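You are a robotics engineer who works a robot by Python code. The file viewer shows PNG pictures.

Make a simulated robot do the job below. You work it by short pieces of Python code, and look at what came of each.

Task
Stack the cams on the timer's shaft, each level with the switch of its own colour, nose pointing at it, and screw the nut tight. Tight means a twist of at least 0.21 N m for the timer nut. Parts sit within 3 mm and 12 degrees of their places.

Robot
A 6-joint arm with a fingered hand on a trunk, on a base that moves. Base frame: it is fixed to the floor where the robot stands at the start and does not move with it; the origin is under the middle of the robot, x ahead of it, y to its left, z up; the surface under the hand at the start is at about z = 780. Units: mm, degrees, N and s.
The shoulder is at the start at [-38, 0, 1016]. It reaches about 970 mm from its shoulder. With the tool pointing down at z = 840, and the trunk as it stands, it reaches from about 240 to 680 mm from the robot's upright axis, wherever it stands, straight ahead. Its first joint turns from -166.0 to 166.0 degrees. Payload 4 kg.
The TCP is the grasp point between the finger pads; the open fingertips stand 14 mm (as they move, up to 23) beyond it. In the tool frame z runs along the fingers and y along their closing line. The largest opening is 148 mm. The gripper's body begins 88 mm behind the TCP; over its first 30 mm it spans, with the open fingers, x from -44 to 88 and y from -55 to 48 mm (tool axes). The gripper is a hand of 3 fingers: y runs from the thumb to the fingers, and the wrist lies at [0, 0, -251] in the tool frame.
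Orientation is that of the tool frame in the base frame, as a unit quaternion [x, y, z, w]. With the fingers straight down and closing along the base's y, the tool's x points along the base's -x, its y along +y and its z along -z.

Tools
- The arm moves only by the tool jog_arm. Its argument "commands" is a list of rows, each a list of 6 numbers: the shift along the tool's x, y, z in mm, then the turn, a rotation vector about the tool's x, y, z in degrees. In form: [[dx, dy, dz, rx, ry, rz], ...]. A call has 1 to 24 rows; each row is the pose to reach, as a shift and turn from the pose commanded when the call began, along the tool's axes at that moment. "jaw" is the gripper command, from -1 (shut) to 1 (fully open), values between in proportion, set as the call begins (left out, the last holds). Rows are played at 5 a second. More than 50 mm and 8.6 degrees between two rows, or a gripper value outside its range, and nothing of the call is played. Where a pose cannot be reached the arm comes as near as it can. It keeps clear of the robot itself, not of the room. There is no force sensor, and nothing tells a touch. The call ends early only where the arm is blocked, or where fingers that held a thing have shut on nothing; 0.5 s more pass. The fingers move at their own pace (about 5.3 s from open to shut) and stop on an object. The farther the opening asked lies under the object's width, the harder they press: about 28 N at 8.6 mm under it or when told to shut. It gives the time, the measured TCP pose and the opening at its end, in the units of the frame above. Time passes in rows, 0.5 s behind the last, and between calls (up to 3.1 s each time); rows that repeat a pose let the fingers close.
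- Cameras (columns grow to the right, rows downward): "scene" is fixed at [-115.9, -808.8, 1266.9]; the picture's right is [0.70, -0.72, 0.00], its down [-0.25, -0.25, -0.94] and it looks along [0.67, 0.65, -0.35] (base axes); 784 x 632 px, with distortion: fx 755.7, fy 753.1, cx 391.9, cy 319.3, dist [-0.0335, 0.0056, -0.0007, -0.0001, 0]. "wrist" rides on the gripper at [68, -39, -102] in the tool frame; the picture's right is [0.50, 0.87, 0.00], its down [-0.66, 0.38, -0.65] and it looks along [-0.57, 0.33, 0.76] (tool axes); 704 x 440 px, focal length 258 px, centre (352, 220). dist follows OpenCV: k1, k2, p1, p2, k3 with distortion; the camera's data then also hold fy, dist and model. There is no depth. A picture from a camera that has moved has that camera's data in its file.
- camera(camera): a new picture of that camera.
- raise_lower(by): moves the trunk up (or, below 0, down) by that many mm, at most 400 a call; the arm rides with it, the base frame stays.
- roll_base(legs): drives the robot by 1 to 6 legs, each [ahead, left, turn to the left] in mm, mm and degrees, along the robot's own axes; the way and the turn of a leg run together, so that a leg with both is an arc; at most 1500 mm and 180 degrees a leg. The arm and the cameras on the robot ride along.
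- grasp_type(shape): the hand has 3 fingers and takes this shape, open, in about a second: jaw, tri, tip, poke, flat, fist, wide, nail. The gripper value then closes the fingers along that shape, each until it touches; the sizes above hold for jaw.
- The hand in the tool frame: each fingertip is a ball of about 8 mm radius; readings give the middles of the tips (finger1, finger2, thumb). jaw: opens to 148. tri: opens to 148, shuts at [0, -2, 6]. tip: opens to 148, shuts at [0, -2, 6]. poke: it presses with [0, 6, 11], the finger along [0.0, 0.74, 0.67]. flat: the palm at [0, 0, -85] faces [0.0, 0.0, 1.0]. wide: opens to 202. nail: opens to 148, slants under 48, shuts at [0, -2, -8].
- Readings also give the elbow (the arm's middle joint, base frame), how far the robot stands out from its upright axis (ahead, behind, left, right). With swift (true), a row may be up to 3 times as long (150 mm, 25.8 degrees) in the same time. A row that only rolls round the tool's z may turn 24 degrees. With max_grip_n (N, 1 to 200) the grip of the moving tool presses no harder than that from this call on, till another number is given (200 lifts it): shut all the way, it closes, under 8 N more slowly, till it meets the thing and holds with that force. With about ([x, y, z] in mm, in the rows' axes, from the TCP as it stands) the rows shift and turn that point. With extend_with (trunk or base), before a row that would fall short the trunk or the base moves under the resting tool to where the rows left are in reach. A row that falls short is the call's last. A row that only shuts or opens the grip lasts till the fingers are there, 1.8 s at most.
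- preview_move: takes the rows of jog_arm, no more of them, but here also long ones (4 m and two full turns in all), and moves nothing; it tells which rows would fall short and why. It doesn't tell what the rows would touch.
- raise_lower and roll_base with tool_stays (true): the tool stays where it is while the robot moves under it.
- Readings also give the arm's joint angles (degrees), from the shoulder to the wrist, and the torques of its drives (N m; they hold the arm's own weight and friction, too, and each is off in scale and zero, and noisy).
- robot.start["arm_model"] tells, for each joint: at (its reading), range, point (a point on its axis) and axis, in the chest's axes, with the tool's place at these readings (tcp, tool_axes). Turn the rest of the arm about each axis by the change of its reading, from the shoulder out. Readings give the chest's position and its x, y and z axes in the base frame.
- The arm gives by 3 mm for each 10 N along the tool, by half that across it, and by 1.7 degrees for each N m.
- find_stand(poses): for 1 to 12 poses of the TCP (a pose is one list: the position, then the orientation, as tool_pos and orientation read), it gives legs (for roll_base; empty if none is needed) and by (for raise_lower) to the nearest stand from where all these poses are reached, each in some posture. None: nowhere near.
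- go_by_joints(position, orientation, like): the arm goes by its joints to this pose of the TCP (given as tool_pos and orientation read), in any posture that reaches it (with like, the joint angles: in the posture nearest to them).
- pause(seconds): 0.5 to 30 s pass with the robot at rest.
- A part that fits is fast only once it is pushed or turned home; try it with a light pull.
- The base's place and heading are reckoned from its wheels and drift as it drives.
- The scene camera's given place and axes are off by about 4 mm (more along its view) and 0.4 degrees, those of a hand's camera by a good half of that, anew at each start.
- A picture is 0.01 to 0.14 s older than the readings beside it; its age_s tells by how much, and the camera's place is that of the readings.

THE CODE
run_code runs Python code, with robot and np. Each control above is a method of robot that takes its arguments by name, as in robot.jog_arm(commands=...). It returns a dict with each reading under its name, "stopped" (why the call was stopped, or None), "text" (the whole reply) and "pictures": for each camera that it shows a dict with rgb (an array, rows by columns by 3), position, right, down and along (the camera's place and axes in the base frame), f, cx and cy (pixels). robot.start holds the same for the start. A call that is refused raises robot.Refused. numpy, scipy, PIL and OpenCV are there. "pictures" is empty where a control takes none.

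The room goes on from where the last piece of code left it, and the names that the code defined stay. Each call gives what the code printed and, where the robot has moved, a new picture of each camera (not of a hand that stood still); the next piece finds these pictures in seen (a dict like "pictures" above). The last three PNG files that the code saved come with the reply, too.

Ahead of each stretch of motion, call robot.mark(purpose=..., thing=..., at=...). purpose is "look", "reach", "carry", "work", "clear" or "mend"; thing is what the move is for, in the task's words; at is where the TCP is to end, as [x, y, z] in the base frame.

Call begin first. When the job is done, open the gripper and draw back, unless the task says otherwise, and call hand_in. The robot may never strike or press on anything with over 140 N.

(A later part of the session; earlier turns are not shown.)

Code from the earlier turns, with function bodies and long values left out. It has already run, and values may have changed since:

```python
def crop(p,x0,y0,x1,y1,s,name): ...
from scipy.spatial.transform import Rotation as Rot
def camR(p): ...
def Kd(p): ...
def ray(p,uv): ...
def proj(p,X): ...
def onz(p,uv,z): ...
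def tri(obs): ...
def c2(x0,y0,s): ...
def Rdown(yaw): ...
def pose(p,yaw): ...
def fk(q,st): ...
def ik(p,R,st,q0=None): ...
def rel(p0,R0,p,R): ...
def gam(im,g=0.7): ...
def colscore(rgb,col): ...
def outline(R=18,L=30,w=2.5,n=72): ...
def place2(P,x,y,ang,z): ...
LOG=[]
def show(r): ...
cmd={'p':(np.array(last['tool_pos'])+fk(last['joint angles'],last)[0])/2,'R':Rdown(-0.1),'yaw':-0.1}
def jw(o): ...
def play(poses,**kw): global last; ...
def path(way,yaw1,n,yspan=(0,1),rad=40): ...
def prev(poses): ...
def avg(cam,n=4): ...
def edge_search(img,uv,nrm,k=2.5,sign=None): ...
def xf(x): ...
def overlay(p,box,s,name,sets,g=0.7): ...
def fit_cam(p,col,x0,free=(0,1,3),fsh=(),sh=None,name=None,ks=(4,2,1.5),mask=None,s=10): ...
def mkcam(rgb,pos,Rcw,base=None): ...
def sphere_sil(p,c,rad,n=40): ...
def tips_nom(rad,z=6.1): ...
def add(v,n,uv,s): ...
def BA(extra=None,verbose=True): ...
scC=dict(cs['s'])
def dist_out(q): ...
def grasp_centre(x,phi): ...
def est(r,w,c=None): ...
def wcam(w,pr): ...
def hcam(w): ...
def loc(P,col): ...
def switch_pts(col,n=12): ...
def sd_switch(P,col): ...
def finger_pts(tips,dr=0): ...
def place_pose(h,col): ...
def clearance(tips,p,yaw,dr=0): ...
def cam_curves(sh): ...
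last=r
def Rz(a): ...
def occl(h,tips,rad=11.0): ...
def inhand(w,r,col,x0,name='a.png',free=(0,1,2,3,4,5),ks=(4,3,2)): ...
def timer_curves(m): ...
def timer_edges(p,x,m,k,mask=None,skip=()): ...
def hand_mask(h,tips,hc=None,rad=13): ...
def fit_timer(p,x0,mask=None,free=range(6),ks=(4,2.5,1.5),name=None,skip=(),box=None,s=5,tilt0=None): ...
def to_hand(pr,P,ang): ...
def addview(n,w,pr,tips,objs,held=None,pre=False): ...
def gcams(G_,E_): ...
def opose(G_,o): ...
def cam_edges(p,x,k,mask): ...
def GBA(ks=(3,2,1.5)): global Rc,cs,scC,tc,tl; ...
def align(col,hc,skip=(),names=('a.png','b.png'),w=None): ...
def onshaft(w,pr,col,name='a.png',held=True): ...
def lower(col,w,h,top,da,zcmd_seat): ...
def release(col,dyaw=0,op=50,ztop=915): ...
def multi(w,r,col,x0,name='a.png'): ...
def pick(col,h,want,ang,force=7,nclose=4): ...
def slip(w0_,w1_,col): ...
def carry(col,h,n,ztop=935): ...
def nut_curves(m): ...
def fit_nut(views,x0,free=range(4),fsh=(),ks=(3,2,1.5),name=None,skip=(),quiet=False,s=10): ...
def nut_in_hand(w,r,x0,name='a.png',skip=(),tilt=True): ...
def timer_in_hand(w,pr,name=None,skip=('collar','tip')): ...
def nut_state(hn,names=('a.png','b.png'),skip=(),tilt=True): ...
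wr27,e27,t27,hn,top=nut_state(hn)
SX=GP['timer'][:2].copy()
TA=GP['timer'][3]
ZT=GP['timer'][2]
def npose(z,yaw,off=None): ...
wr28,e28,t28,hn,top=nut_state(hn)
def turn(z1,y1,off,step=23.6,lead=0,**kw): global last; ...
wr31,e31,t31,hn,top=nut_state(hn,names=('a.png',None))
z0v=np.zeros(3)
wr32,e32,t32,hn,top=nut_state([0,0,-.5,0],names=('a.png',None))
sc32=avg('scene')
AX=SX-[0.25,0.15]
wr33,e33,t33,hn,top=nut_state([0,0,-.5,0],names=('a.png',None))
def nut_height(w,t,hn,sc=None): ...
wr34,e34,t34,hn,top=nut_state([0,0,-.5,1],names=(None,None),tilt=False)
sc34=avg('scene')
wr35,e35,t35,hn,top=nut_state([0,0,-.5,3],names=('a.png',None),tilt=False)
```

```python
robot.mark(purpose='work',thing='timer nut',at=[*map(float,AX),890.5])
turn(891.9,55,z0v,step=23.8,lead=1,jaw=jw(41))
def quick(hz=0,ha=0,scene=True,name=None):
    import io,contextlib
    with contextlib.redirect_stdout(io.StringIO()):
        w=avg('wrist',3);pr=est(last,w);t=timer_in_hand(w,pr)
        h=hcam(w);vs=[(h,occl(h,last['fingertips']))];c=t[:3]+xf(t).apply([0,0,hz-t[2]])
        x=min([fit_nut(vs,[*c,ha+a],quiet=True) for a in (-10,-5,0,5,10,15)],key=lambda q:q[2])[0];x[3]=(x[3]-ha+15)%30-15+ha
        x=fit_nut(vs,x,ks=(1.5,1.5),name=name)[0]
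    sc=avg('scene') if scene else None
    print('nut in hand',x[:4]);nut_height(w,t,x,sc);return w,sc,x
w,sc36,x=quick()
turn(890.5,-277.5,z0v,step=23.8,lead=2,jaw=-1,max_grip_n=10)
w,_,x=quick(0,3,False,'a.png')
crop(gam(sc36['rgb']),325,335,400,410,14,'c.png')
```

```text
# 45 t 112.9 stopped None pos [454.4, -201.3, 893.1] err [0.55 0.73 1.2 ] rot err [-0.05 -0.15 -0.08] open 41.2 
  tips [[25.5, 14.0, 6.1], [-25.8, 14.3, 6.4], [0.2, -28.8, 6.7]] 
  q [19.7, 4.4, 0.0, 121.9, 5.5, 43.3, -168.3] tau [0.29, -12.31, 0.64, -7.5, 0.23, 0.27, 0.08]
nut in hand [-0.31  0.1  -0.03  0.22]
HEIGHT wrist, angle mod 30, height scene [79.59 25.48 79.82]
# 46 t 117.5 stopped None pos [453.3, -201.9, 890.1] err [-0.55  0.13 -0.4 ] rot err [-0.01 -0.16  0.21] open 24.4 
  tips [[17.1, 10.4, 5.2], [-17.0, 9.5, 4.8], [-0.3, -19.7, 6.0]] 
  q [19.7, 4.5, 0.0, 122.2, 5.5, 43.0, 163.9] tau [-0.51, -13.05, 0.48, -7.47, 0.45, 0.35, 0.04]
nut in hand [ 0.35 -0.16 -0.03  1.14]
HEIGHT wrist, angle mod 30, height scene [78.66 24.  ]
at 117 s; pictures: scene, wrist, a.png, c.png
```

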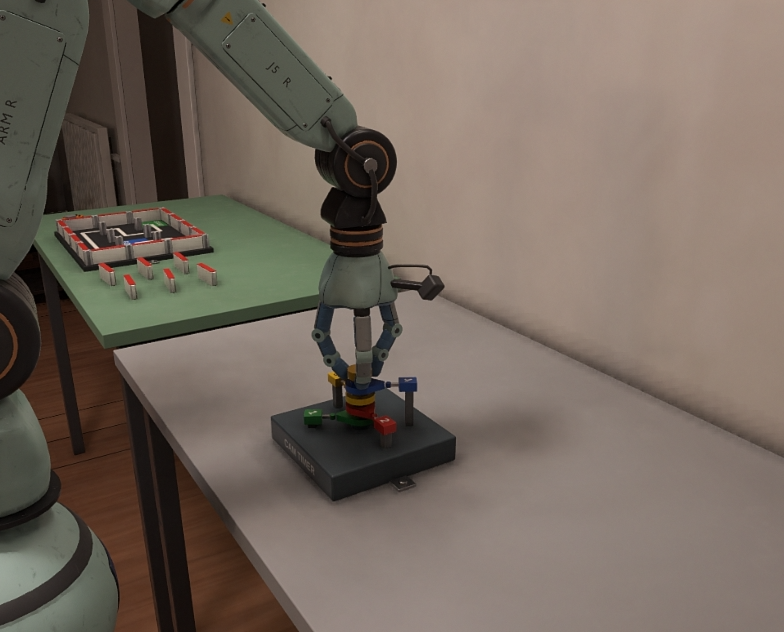

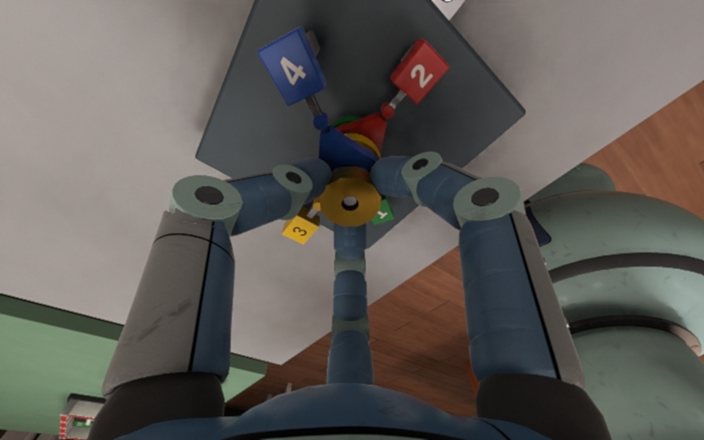

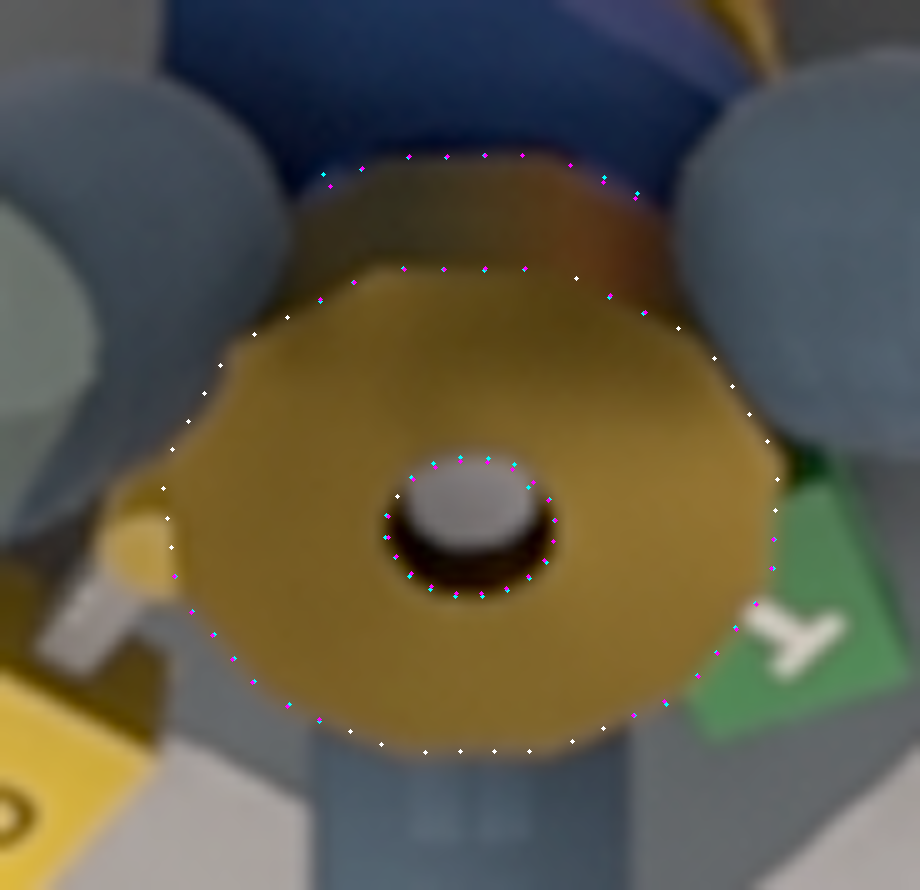

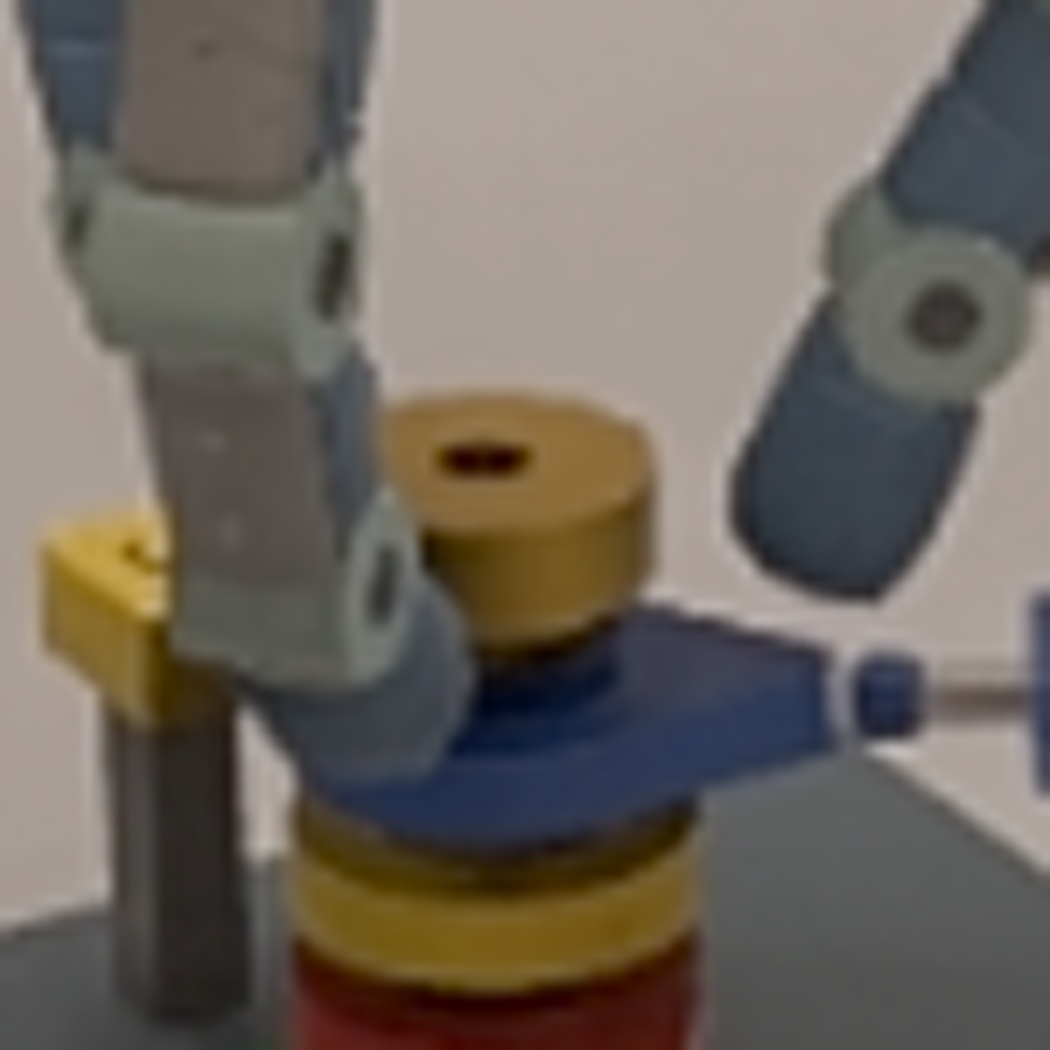

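```python
robot.mark(purpose='work',thing='timer nut',at=[*map(float,AX),889.5])
turn(890.8,54,z0v,step=23.8,lead=1,jaw=jw(41))
w,sc37,x=quick()
turn(889.5,-277.5,z0v,step=23.8,lead=2,jaw=-1,max_grip_n=10)
w,_,x=quick(0,3,False,'a.png')
crop(gam(sc37['rgb']),325,335,400,410,14,'c.png')
tq=np.array([l[1]['joint torques'][6] for l in LOG]);print(tq.mean(),tq.std())
```

```text
# 47 t 121.7 stopped None pos [453.7, -201.5, 889.9] err [-0.15  0.53 -0.9 ] rot err [-0.05  0.1   0.26] open 40.4 
  tips [[24.9, 13.6, 5.6], [-24.4, 14.1, 6.4], [0.1, -29.7, 6.2]] 
  q [19.5, 4.7, 0.0, 121.8, 5.2, 43.4, -167.2] tau [0.93, -13.25, 0.4, -6.87, 0.25, 0.2, 0.1]
nut in hand [-0.33 -0.13  0.67  0.27]
HEIGHT wrist, angle mod 30, height scene [78.39 24.44 78.67]
# 48 t 126.2 stopped None pos [454.9, -201.0, 890.7] err [1.05 1.03 1.2 ] rot err [-0.02 -0.32  0.37] open 23.4 
  tips [[17.7, 8.2, 5.9], [-19.0, 7.7, 5.0], [-0.3, -18.9, 5.6]] 
  q [19.7, 4.4, 0.0, 122.3, 5.5, 42.7, 163.8] tau [0.37, -11.82, 0.58, -5.91, 0.59, 0.86, 0.26]
nut in hand [ 0.4   0.34 -0.46 13.2 ]
HEIGHT wrist, angle mod 30, height scene [78.17  6.89]
0.0479591836734694 0.06305098655418534
at 126 s; pictures: scene, wrist, a.png, c.png
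```

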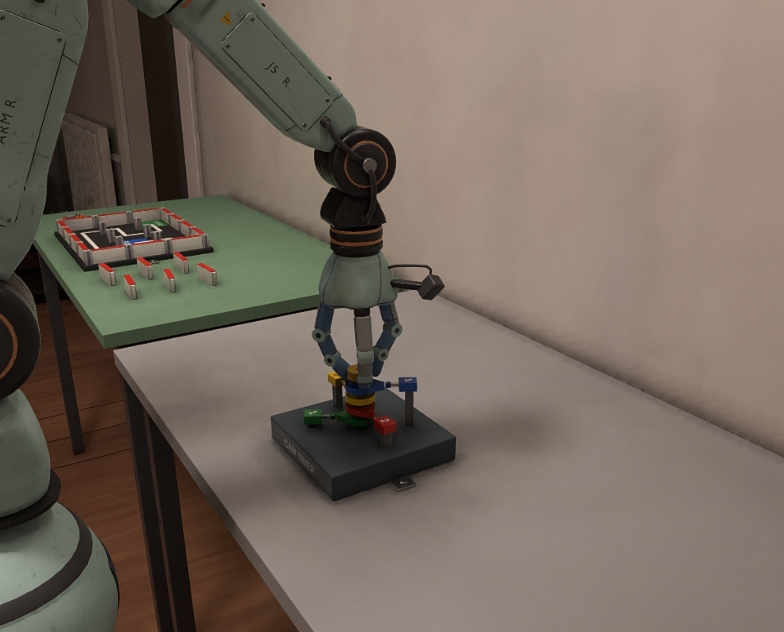

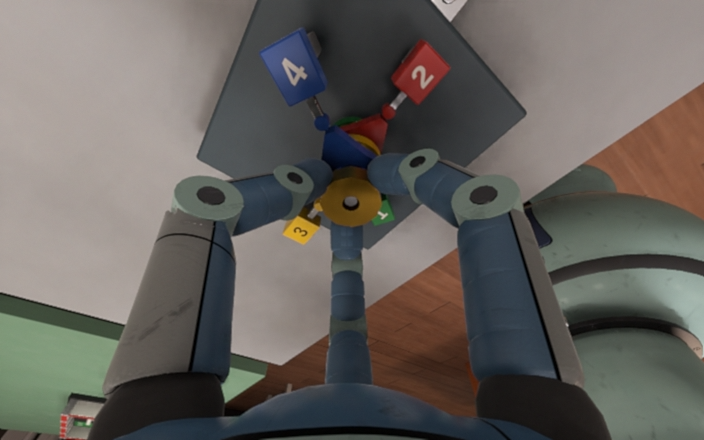

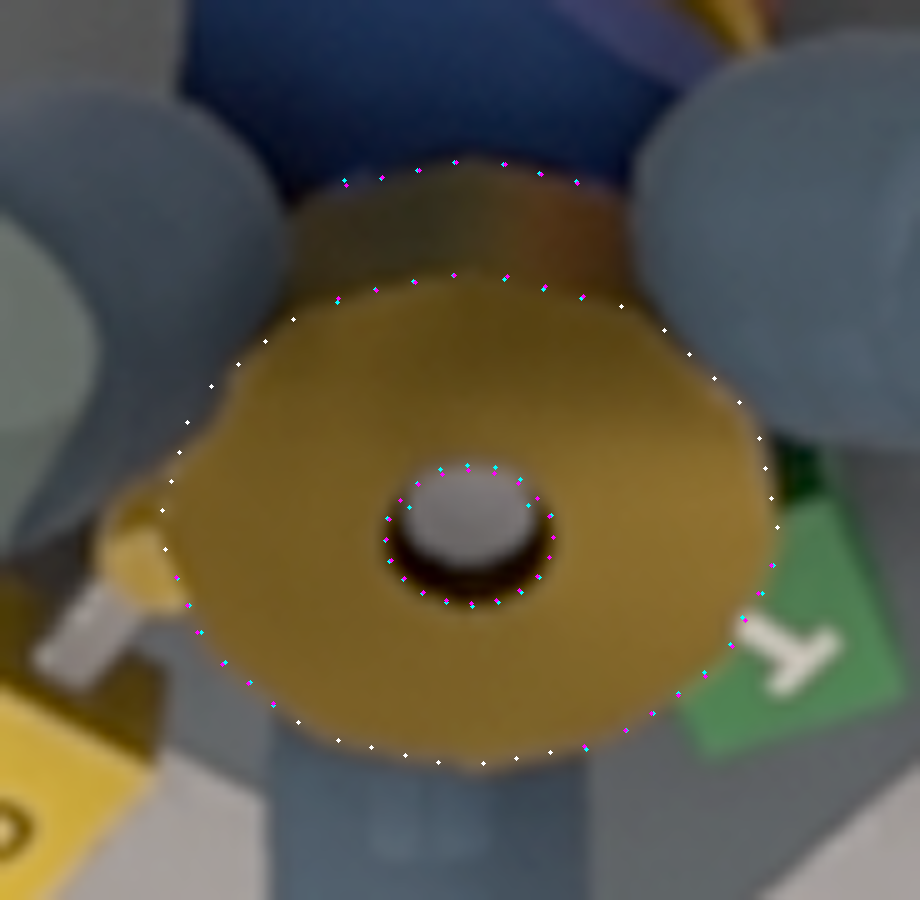

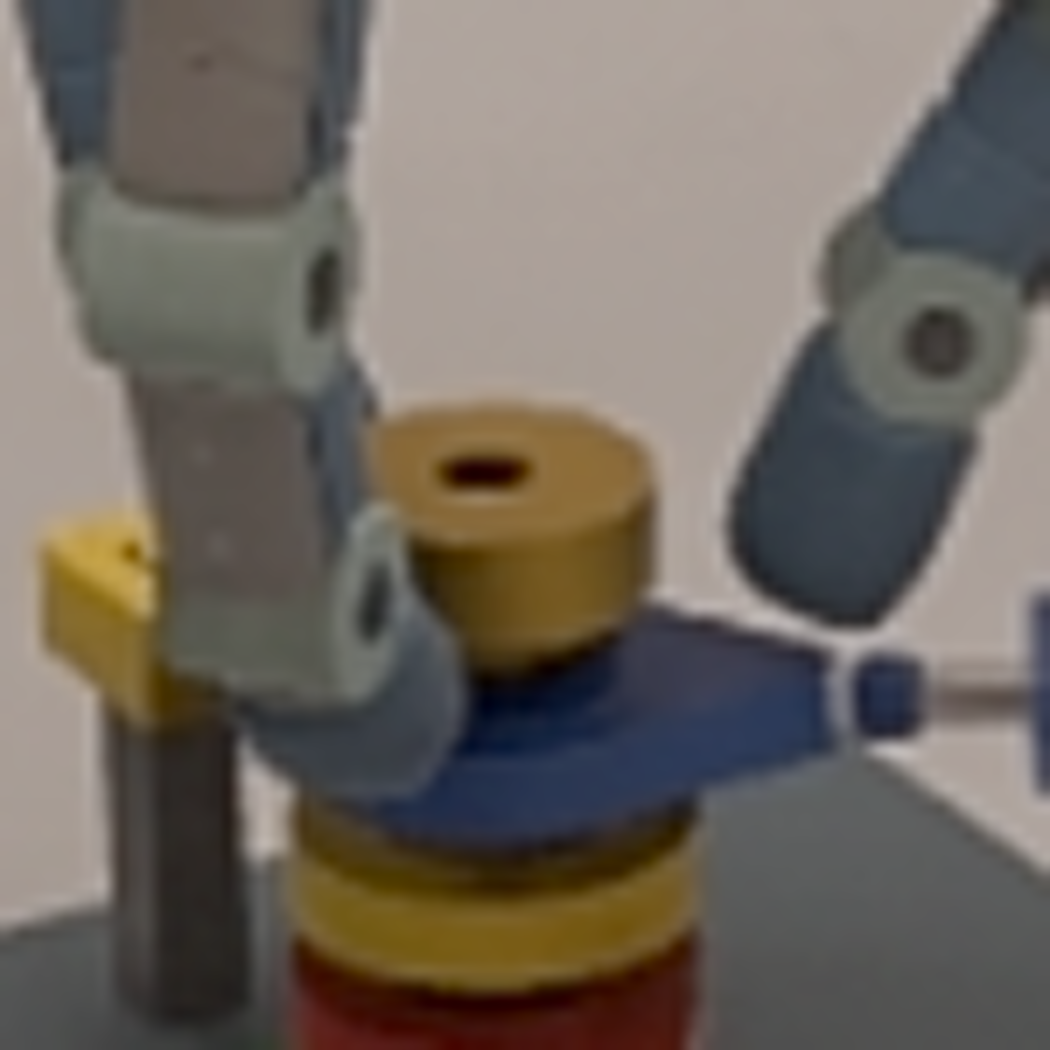

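```python
tq0=np.mean([l[1]['joint torques'][6] for l in LOG[:48]]);print('zero',tq0)
robot.mark(purpose='work',thing='timer nut',at=[*map(float,AX),890.2])
turn(890.3,-174,z0v,step=23.8,lead=1,jaw=jw(41))
w,sc38,x=quick(-.5,0)
turn(890.2,-196,z0v,step=7.5,lead=4,jaw=-1,max_grip_n=20)
w,sc39,x=quick(-.5,8,True,'a.png')
crop(gam(sc39['rgb']),325,335,400,410,14,'c.png')
```

```text
zero 0.04354166666666667
# 49 t 128.5 stopped None pos [453.8, -200.4, 889.6] err [-0.05  1.63 -0.7 ] rot err [-0.13  0.22  0.42] open 41.4 
  tips [[25.6, 14.7, 6.1], [-24.0, 14.2, 5.8], [-0.1, -28.1, 6.2]] 
  q [19.4, 4.7, 0.0, 121.8, 5.1, 43.3, 60.7] tau [-0.59, -13.11, 0.5, -7.16, 0.23, 0.25, 0.08]
nut in hand [ 0.25  0.69 -0.05  1.61]
HEIGHT wrist, angle mod 30, height scene [78.14  7.35 78.28]
# 50 t 131.2 stopped None pos [455.2, -200.8, 889.3] err [ 1.35  1.23 -0.9 ] rot err [-0.1   0.13  0.49] open 24.1 
  tips [[18.9, 4.9, 4.7], [-13.7, 12.9, 4.7], [1.0, -18.0, 4.7]] 
  q [19.4, 4.7, 0.0, 121.9, 5.1, 43.1, 82.8] tau [0.79, -14.85, 0.53, -8.28, 0.37, 0.32, 0.16]
nut in hand [ 0.58  0.53  0.48 -6.35]
HEIGHT wrist, angle mod 30, height scene [78.04  8.47 78.35]
at 131 s; pictures: scene, wrist, a.png, c.png
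```

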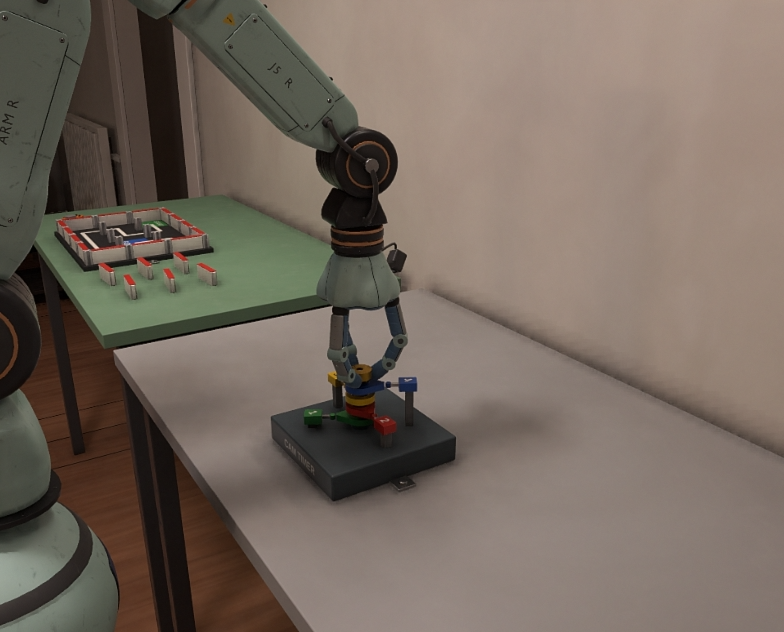

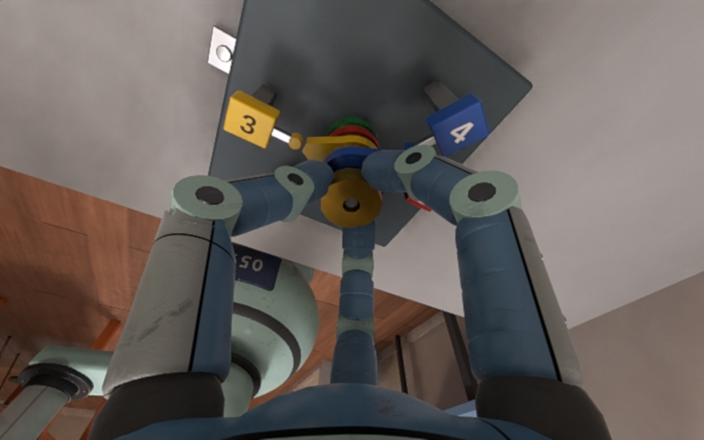

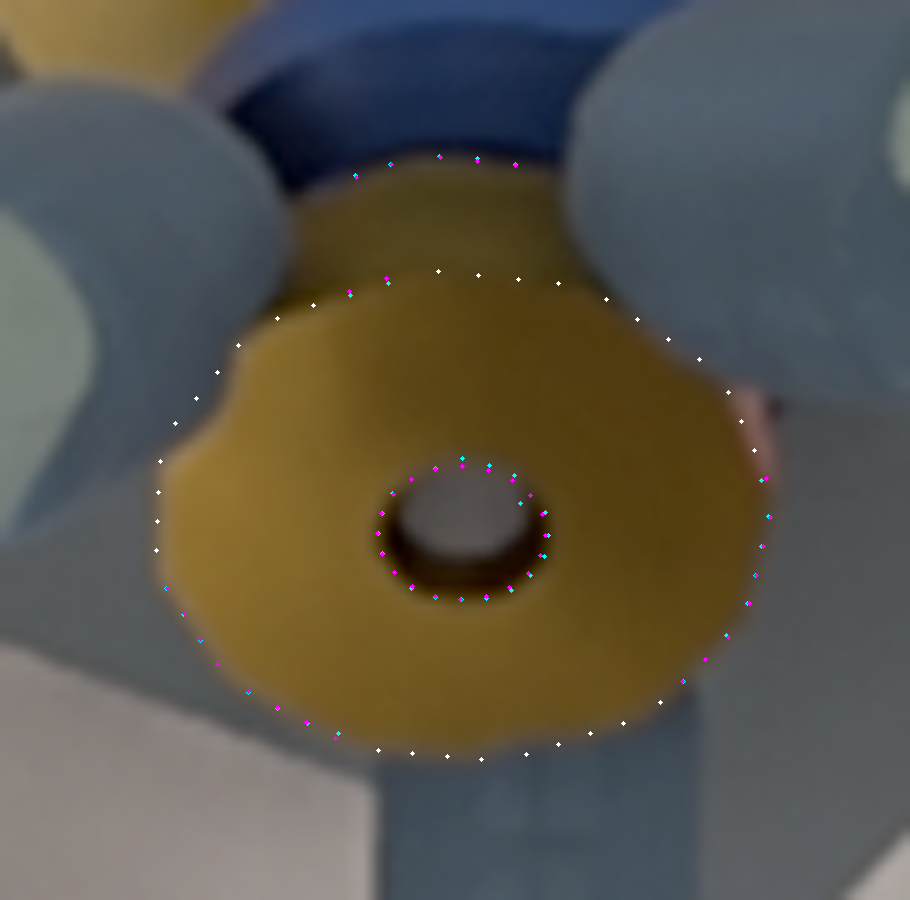

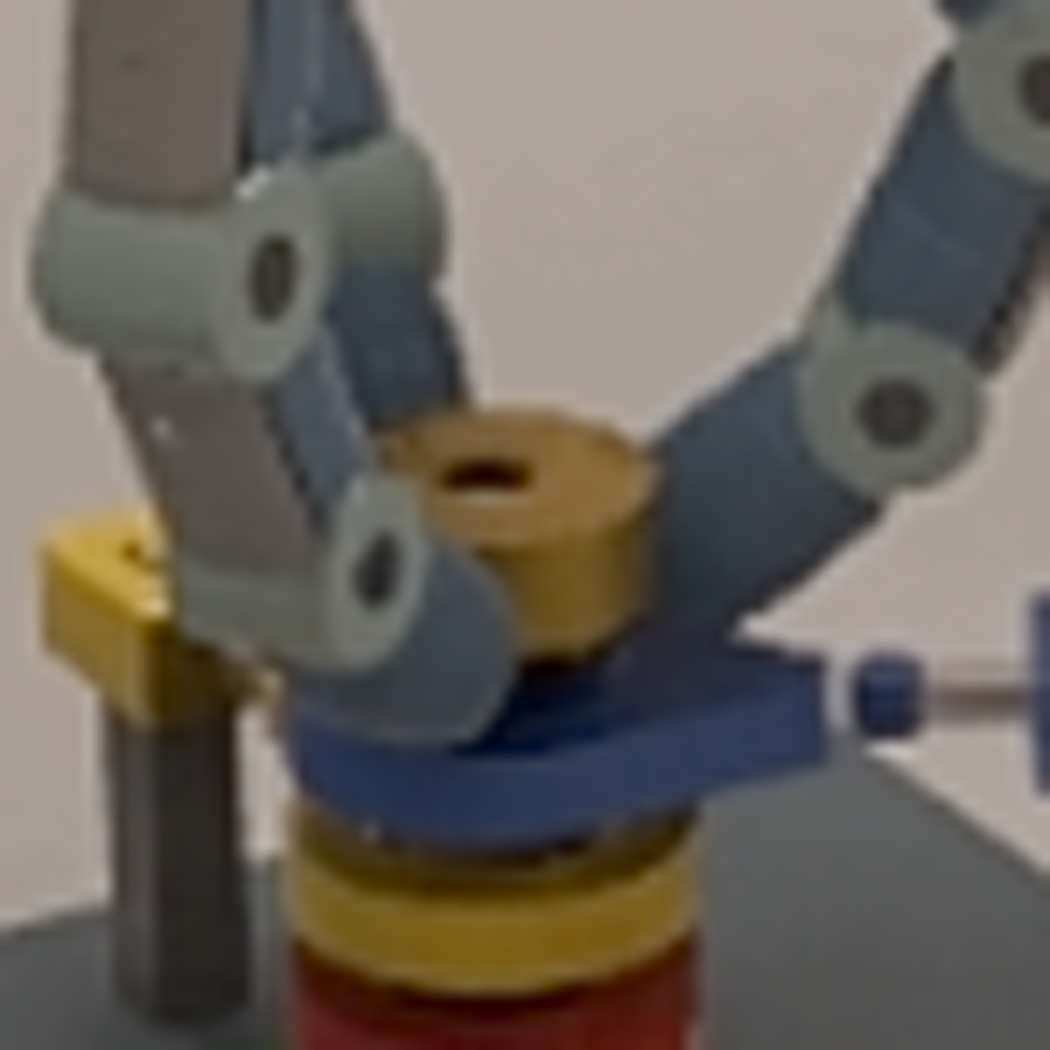

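```python
turn(890.2,-216,z0v,step=5,lead=1,jaw=-1,max_grip_n=28)
w,sc40,x=quick(0,8,True,'a.png')
crop(gam(sc40['rgb']),325,335,400,410,14,'c.png')
```

```text
# 51 t 132.7 stopped None pos [458.4, -203.6, 889.6] err [ 4.55 -1.57 -0.6 ] rot err [-0.11  0.04  0.72] open 24.2 
  tips [[14.7, 0.0, 3.1], [-13.8, 16.0, 5.2], [-0.5, -16.6, 5.0]] 
  q [19.6, 5.0, 0.0, 121.5, 5.2, 43.0, 102.3] tau [0.37, -13.7, 0.92, -2.98, 0.28, 3.1, 0.33]
nut in hand [ 4.38  0.39  1.78 14.1 ]
HEIGHT wrist, angle mod 30, height scene [78.2   8.3  78.27]
at 133 s; pictures: scene, wrist, a.png, c.png
```

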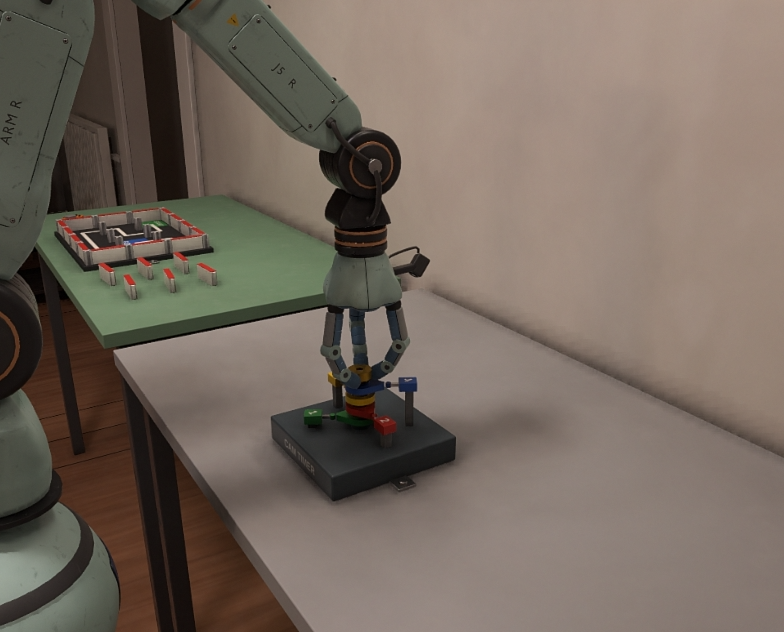

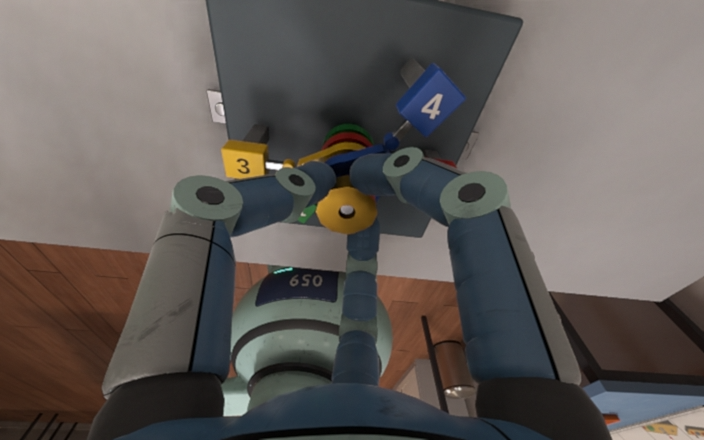

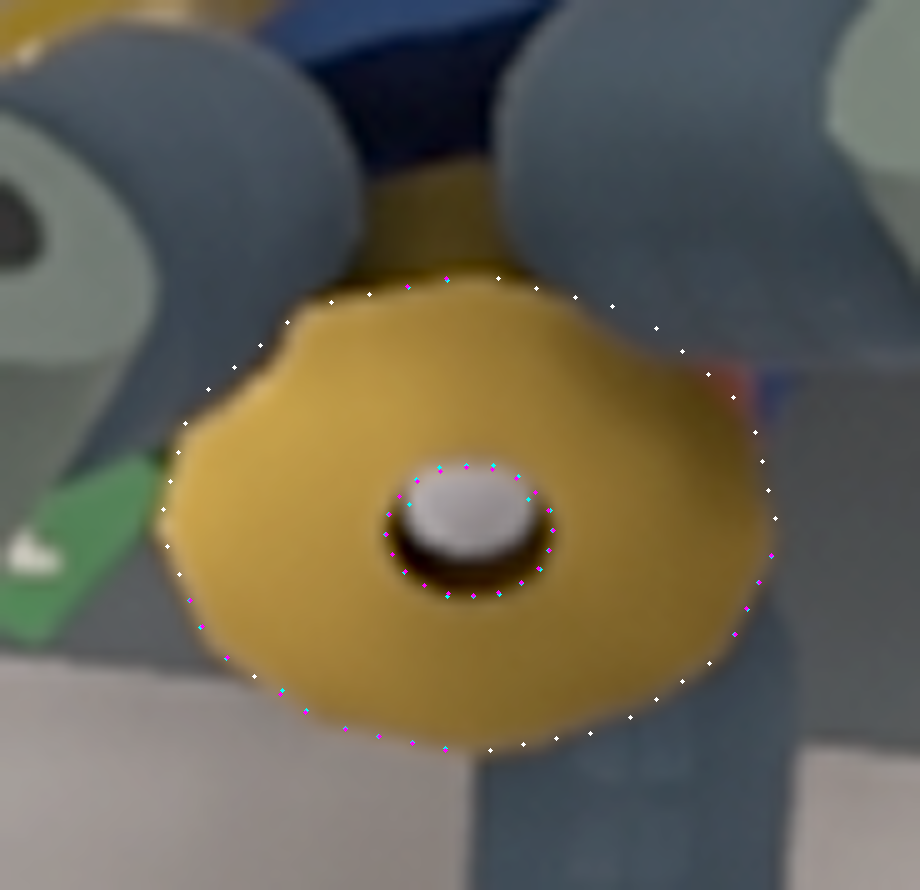

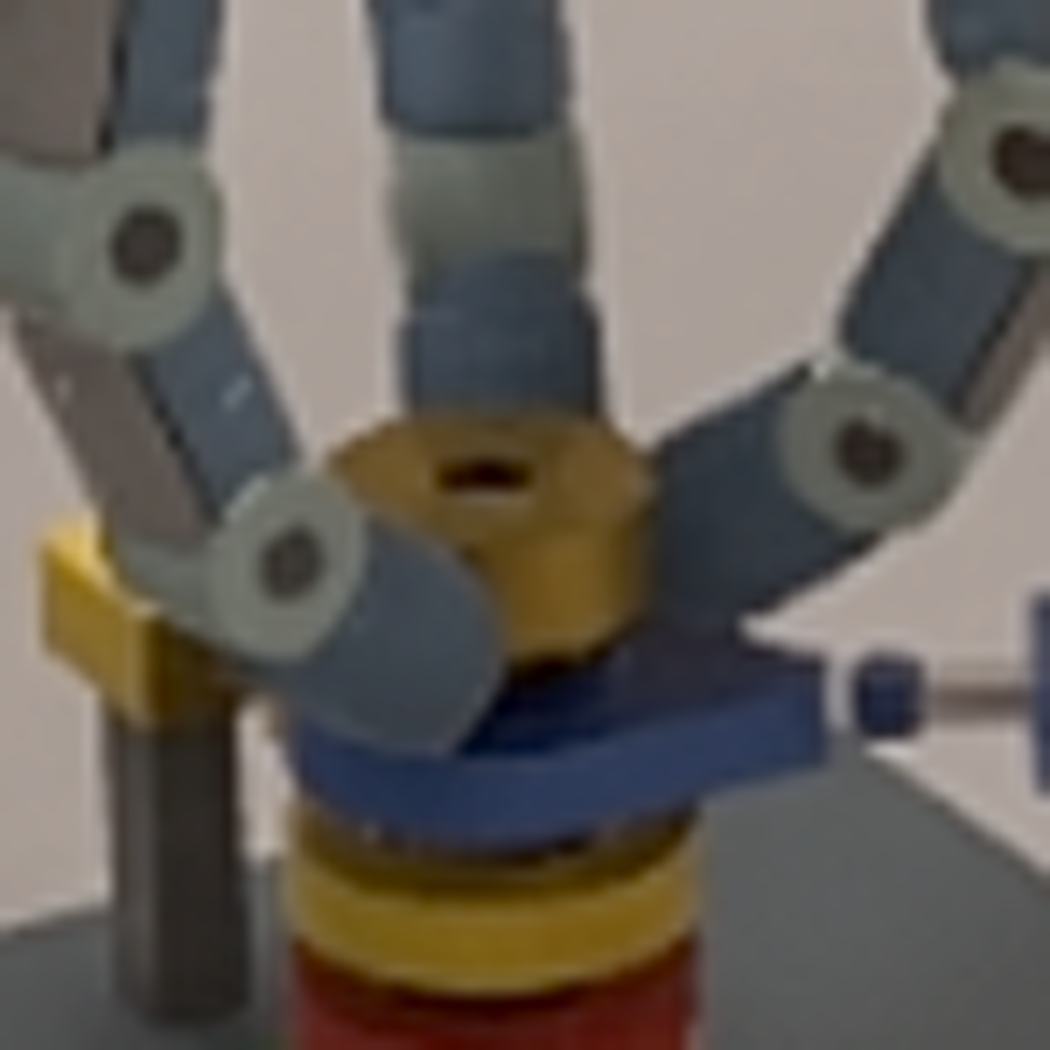

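```python
T7=[last['joint torques'][6]]
for i in range(3):
    r=robot.pause(seconds=0.5);last=r;T7.append(r['joint torques'][6])
    print(r['t'],r['tool_pos'],r['joint torques'],r['joint angles'][6],(Rot.from_quat(r['orientation'])*cmd['R'].inv()).as_rotvec(degrees=True),r['fingertips'])
print('twist',np.mean(T7)-tq0,'+-',0.055/2)
w,sc41,x=quick(1.5,14,True,'a.png')
```

```text
133.2 [457.4, -204.8, 889.1] [-1.7, -12.86, 0.49, -3.63, 1.07, 2.27, 0.17] 102.4 [-0.18 -0.18  0.36] [[-7.0, 18.8, -4.2], [-14.7, 12.8, 4.7], [0.6, -19.8, 5.1]]
133.7 [455.8, -206.2, 890.5] [-4.17, -13.14, 0.66, -4.09, 2.13, 1.96, 0.2] 102.4 [-0.32 -0.26  0.25] [[-7.9, 14.3, -4.4], [-15.8, 11.2, 5.1], [0.5, -22.5, 5.6]]
134.2 [455.8, -206.2, 890.5] [-5.18, -12.67, 0.37, -4.76, 2.31, 1.91, 0.19] 102.5 [-0.32 -0.26  0.25] [[-7.9, 14.3, -4.4], [-15.8, 11.2, 5.1], [0.5, -22.5, 5.6]]
twist 0.1789583333333333 +- 0.0275
nut in hand [ 3.42 -3.61 -0.19 13.53]
HEIGHT wrist, angle mod 30, height scene [78.16  8.22 78.46]
at 134 s; pictures: scene, wrist, a.png
```

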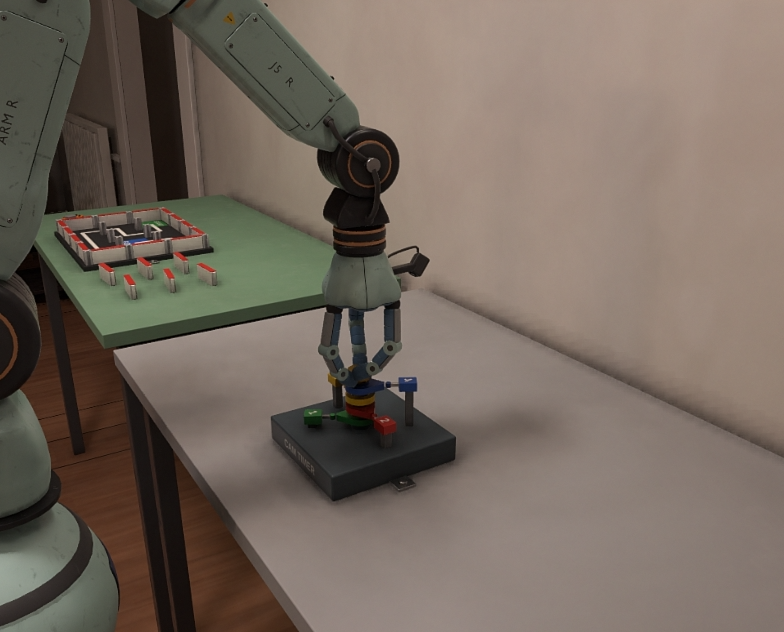

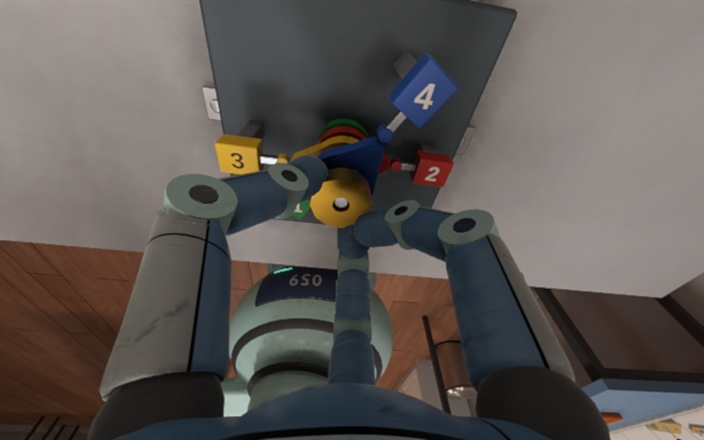

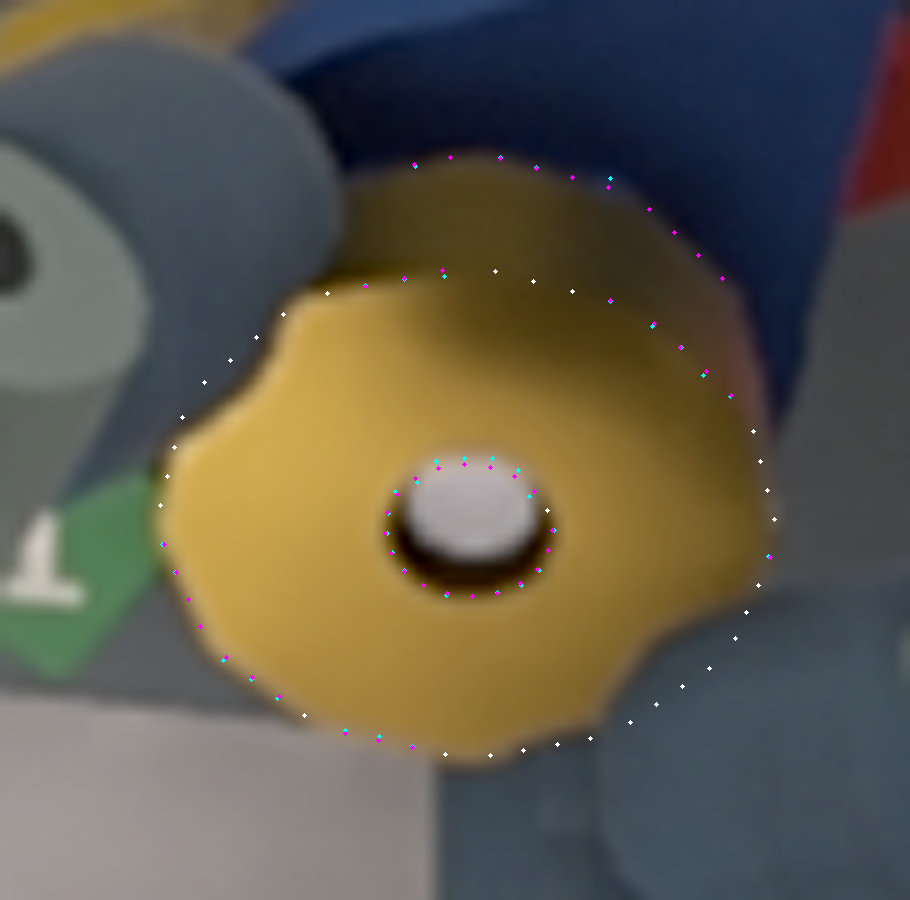

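```python
import io,contextlib
def cam_yaw(w,r,c):
    global last
    keep=last;last=r
    with contextlib.redirect_stdout(io.StringIO()):
        pr=est(r,w,c);t=timer_in_hand(w,pr)
    last=keep
    Rh=Rz(TA)*xf(t).inv();return (Rh*Rz(c['yaw']).inv()).as_rotvec(degrees=True)[2]
print('held, jammed',cam_yaw(w,last,cmd))
for n,w_,i in [('27',wr27,36),('28',wr28,37),('31',wr31,40),('32',wr32,41),('33',wr33,42),('34',wr34,43),('35',wr35,44)]: print(n,LOG[i][0]['yaw'],round(cam_yaw(w_,LOG[i][1],LOG[i][0]),2),end='; ')
print()
for i in range(40,52):
    c,r_=LOG[i];print(i,c['yaw'],'lag by joints',(fk(r_['joint angles'],r_)[1]*c['R'].inv()).as_rotvec(degrees=True)[2].round(2),'by pose',(Rot.from_quat(r_['orientation'])*c['R'].inv()).as_rotvec(degrees=True)[2].round(2),'tau',r_['joint torques'][6])
p=cmd['p'].copy()
robot.mark(purpose='mend',thing='timer nut',at=[*map(float,AX),float(p[2]+16)])
play([(p+[0,0,d],cmd['yaw']) for d in (4,9,13,16)],jaw=jw(44),max_grip_n=10)
w42=avg('wrist');print('free',cam_yaw(w42,last,cmd))
w,sc42,x=quick(-16,14,True,'a.png')
```

```text
held, jammed 0.4033717892803809
27 50.0 0.13; 28 50 0.07; 31 -280 0.14; 32 52.5 0.39; 33 -277.5 0.18; 34 55 0.03; 35 -277.5 0.14; 
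40 -280 lag by joints -0.18 by pose -0.14 tau 0.05
41 52.5 lag by joints 0.3 by pose 0.32 tau 0.03
42 -277.5 lag by joints 0.11 by pose -0.04 tau 0.07
43 55 lag by joints 0.01 by pose 0.13 tau 0.02
44 -277.5 lag by joints 0.03 by pose -0.04 tau 0.12
45 55 lag by joints -0.07 by pose -0.08 tau 0.08
46 -277.5 lag by joints 0.2 by pose 0.21 tau 0.04
47 54 lag by joints 0.23 by pose 0.26 tau 0.1
48 -277.5 lag by joints 0.31 by pose 0.37 tau 0.26
49 -174 lag by joints 0.5 by pose 0.42 tau 0.08
50 -196 lag by joints 0.4 by pose 0.49 tau 0.16
51 -216 lag by joints 0.63 by pose 0.72 tau 0.33
# 52 t 135.5 stopped None pos [454.8, -199.9, 906.2] err [0.95 2.13 0.  ] rot err [-0.14 -0.07 -0.  ] open 44.2 
  tips [[23.7, 14.6, 5.3], [-25.8, 15.6, 5.8], [0.1, -30.2, 5.6]] 
  q [19.5, 3.0, 0.0, 120.9, 4.9, 45.8, 103.2] tau [-0.71, -12.77, 0.5, -7.67, 0.2, 0.29, 0.1]
free 0.25251586069761395
nut in hand [  0.02   0.66 -15.06  13.46]
HEIGHT wrist, angle mod 30, height scene [77.7   8.05 78.2 ]
at 135 s; pictures: scene, wrist, a.png
```

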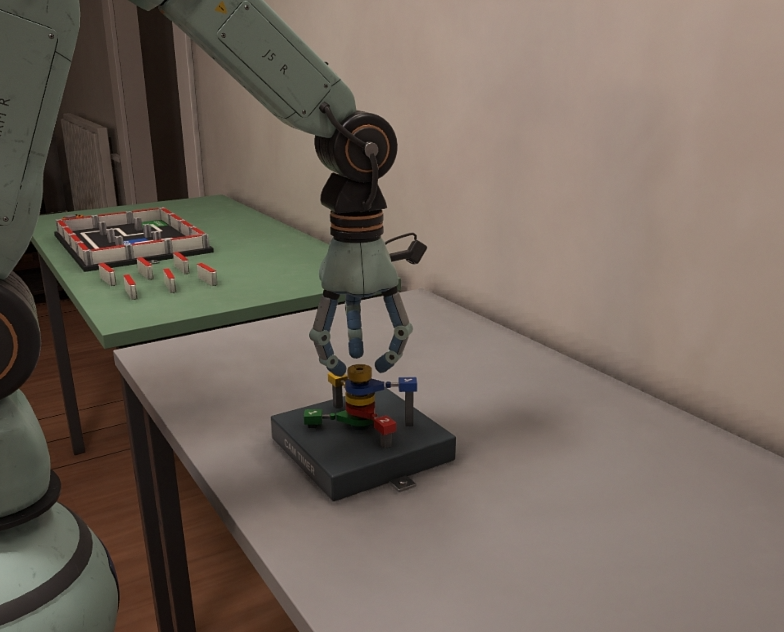

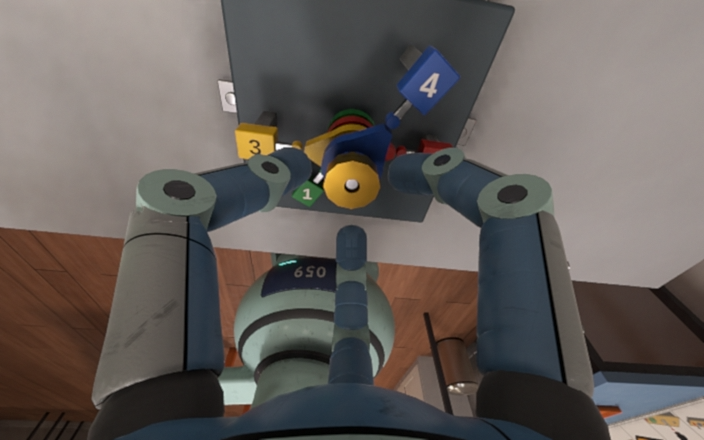

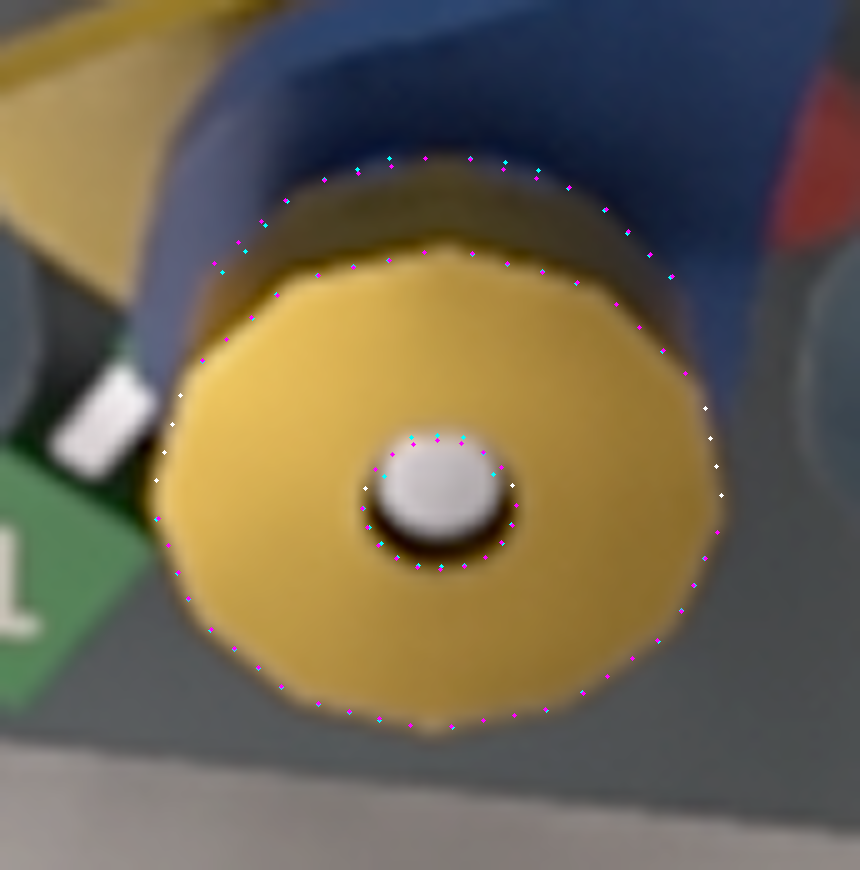

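```python
AX=SX-[0.4,0.4]
robot.mark(purpose='work',thing='timer nut',at=[*map(float,AX),890.0])
play([npose(z,y,z0v) for z,y in ((901,-209),(894,-202),(890,-202))])
w43=avg('wrist',3);y_free=cam_yaw(w43,last,cmd);print('free',y_free)
w,_,x=quick(-.3,0,False)
turn(890.0,-262,z0v,step=20.1,lead=3,jaw=-1,max_grip_n=16)
w44=avg('wrist',3);print('loaded',cam_yaw(w44,last,cmd))
w,sc44,x=quick(0,0,True,'a.png')
crop(gam(sc44['rgb']),325,335,400,410,14,'c.png')
```

```text
# 53 t 136.6 stopped None pos [454.3, -200.9, 889.4] err [ 0.6   1.38 -0.6 ] rot err [-0.16 -0.2  -0.15] open 44.2 
  tips [[26.2, 14.7, 6.3], [-26.0, 15.5, 6.4], [0.1, -30.2, 5.6]] 
  q [19.4, 4.6, 0.0, 122.0, 5.1, 43.1, 89.2] tau [0.48, -12.65, 0.58, -7.2, 0.24, 0.13, 0.01]
free -0.13273554173452712
nut in hand [ 0.03  0.34 -0.06  0.1 ]
HEIGHT wrist, angle mod 30, height scene [78.06  8.94]
# 54 t 139.3 stopped None pos [455.4, -204.3, 888.9] err [ 1.7  -2.02 -1.1 ] rot err [ 0.26 -0.23  0.19] open 23.2 
  tips [[17.1, -0.8, 3.6], [-12.3, 17.8, 3.8], [-0.1, -18.3, 5.2]] 
  q [19.8, 4.8, 0.0, 121.9, 5.7, 42.9, 148.2] tau [-1.7, -13.89, 0.84, -4.44, 1.25, 2.02, 0.3]
loaded 0.4238119037930179
nut in hand [2.72 1.8  0.84 0.1 ]
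HEIGHT wrist, angle mod 30, height scene [78.39  8.27 78.27]
at 139 s; pictures: scene, wrist, a.png, c.png
```

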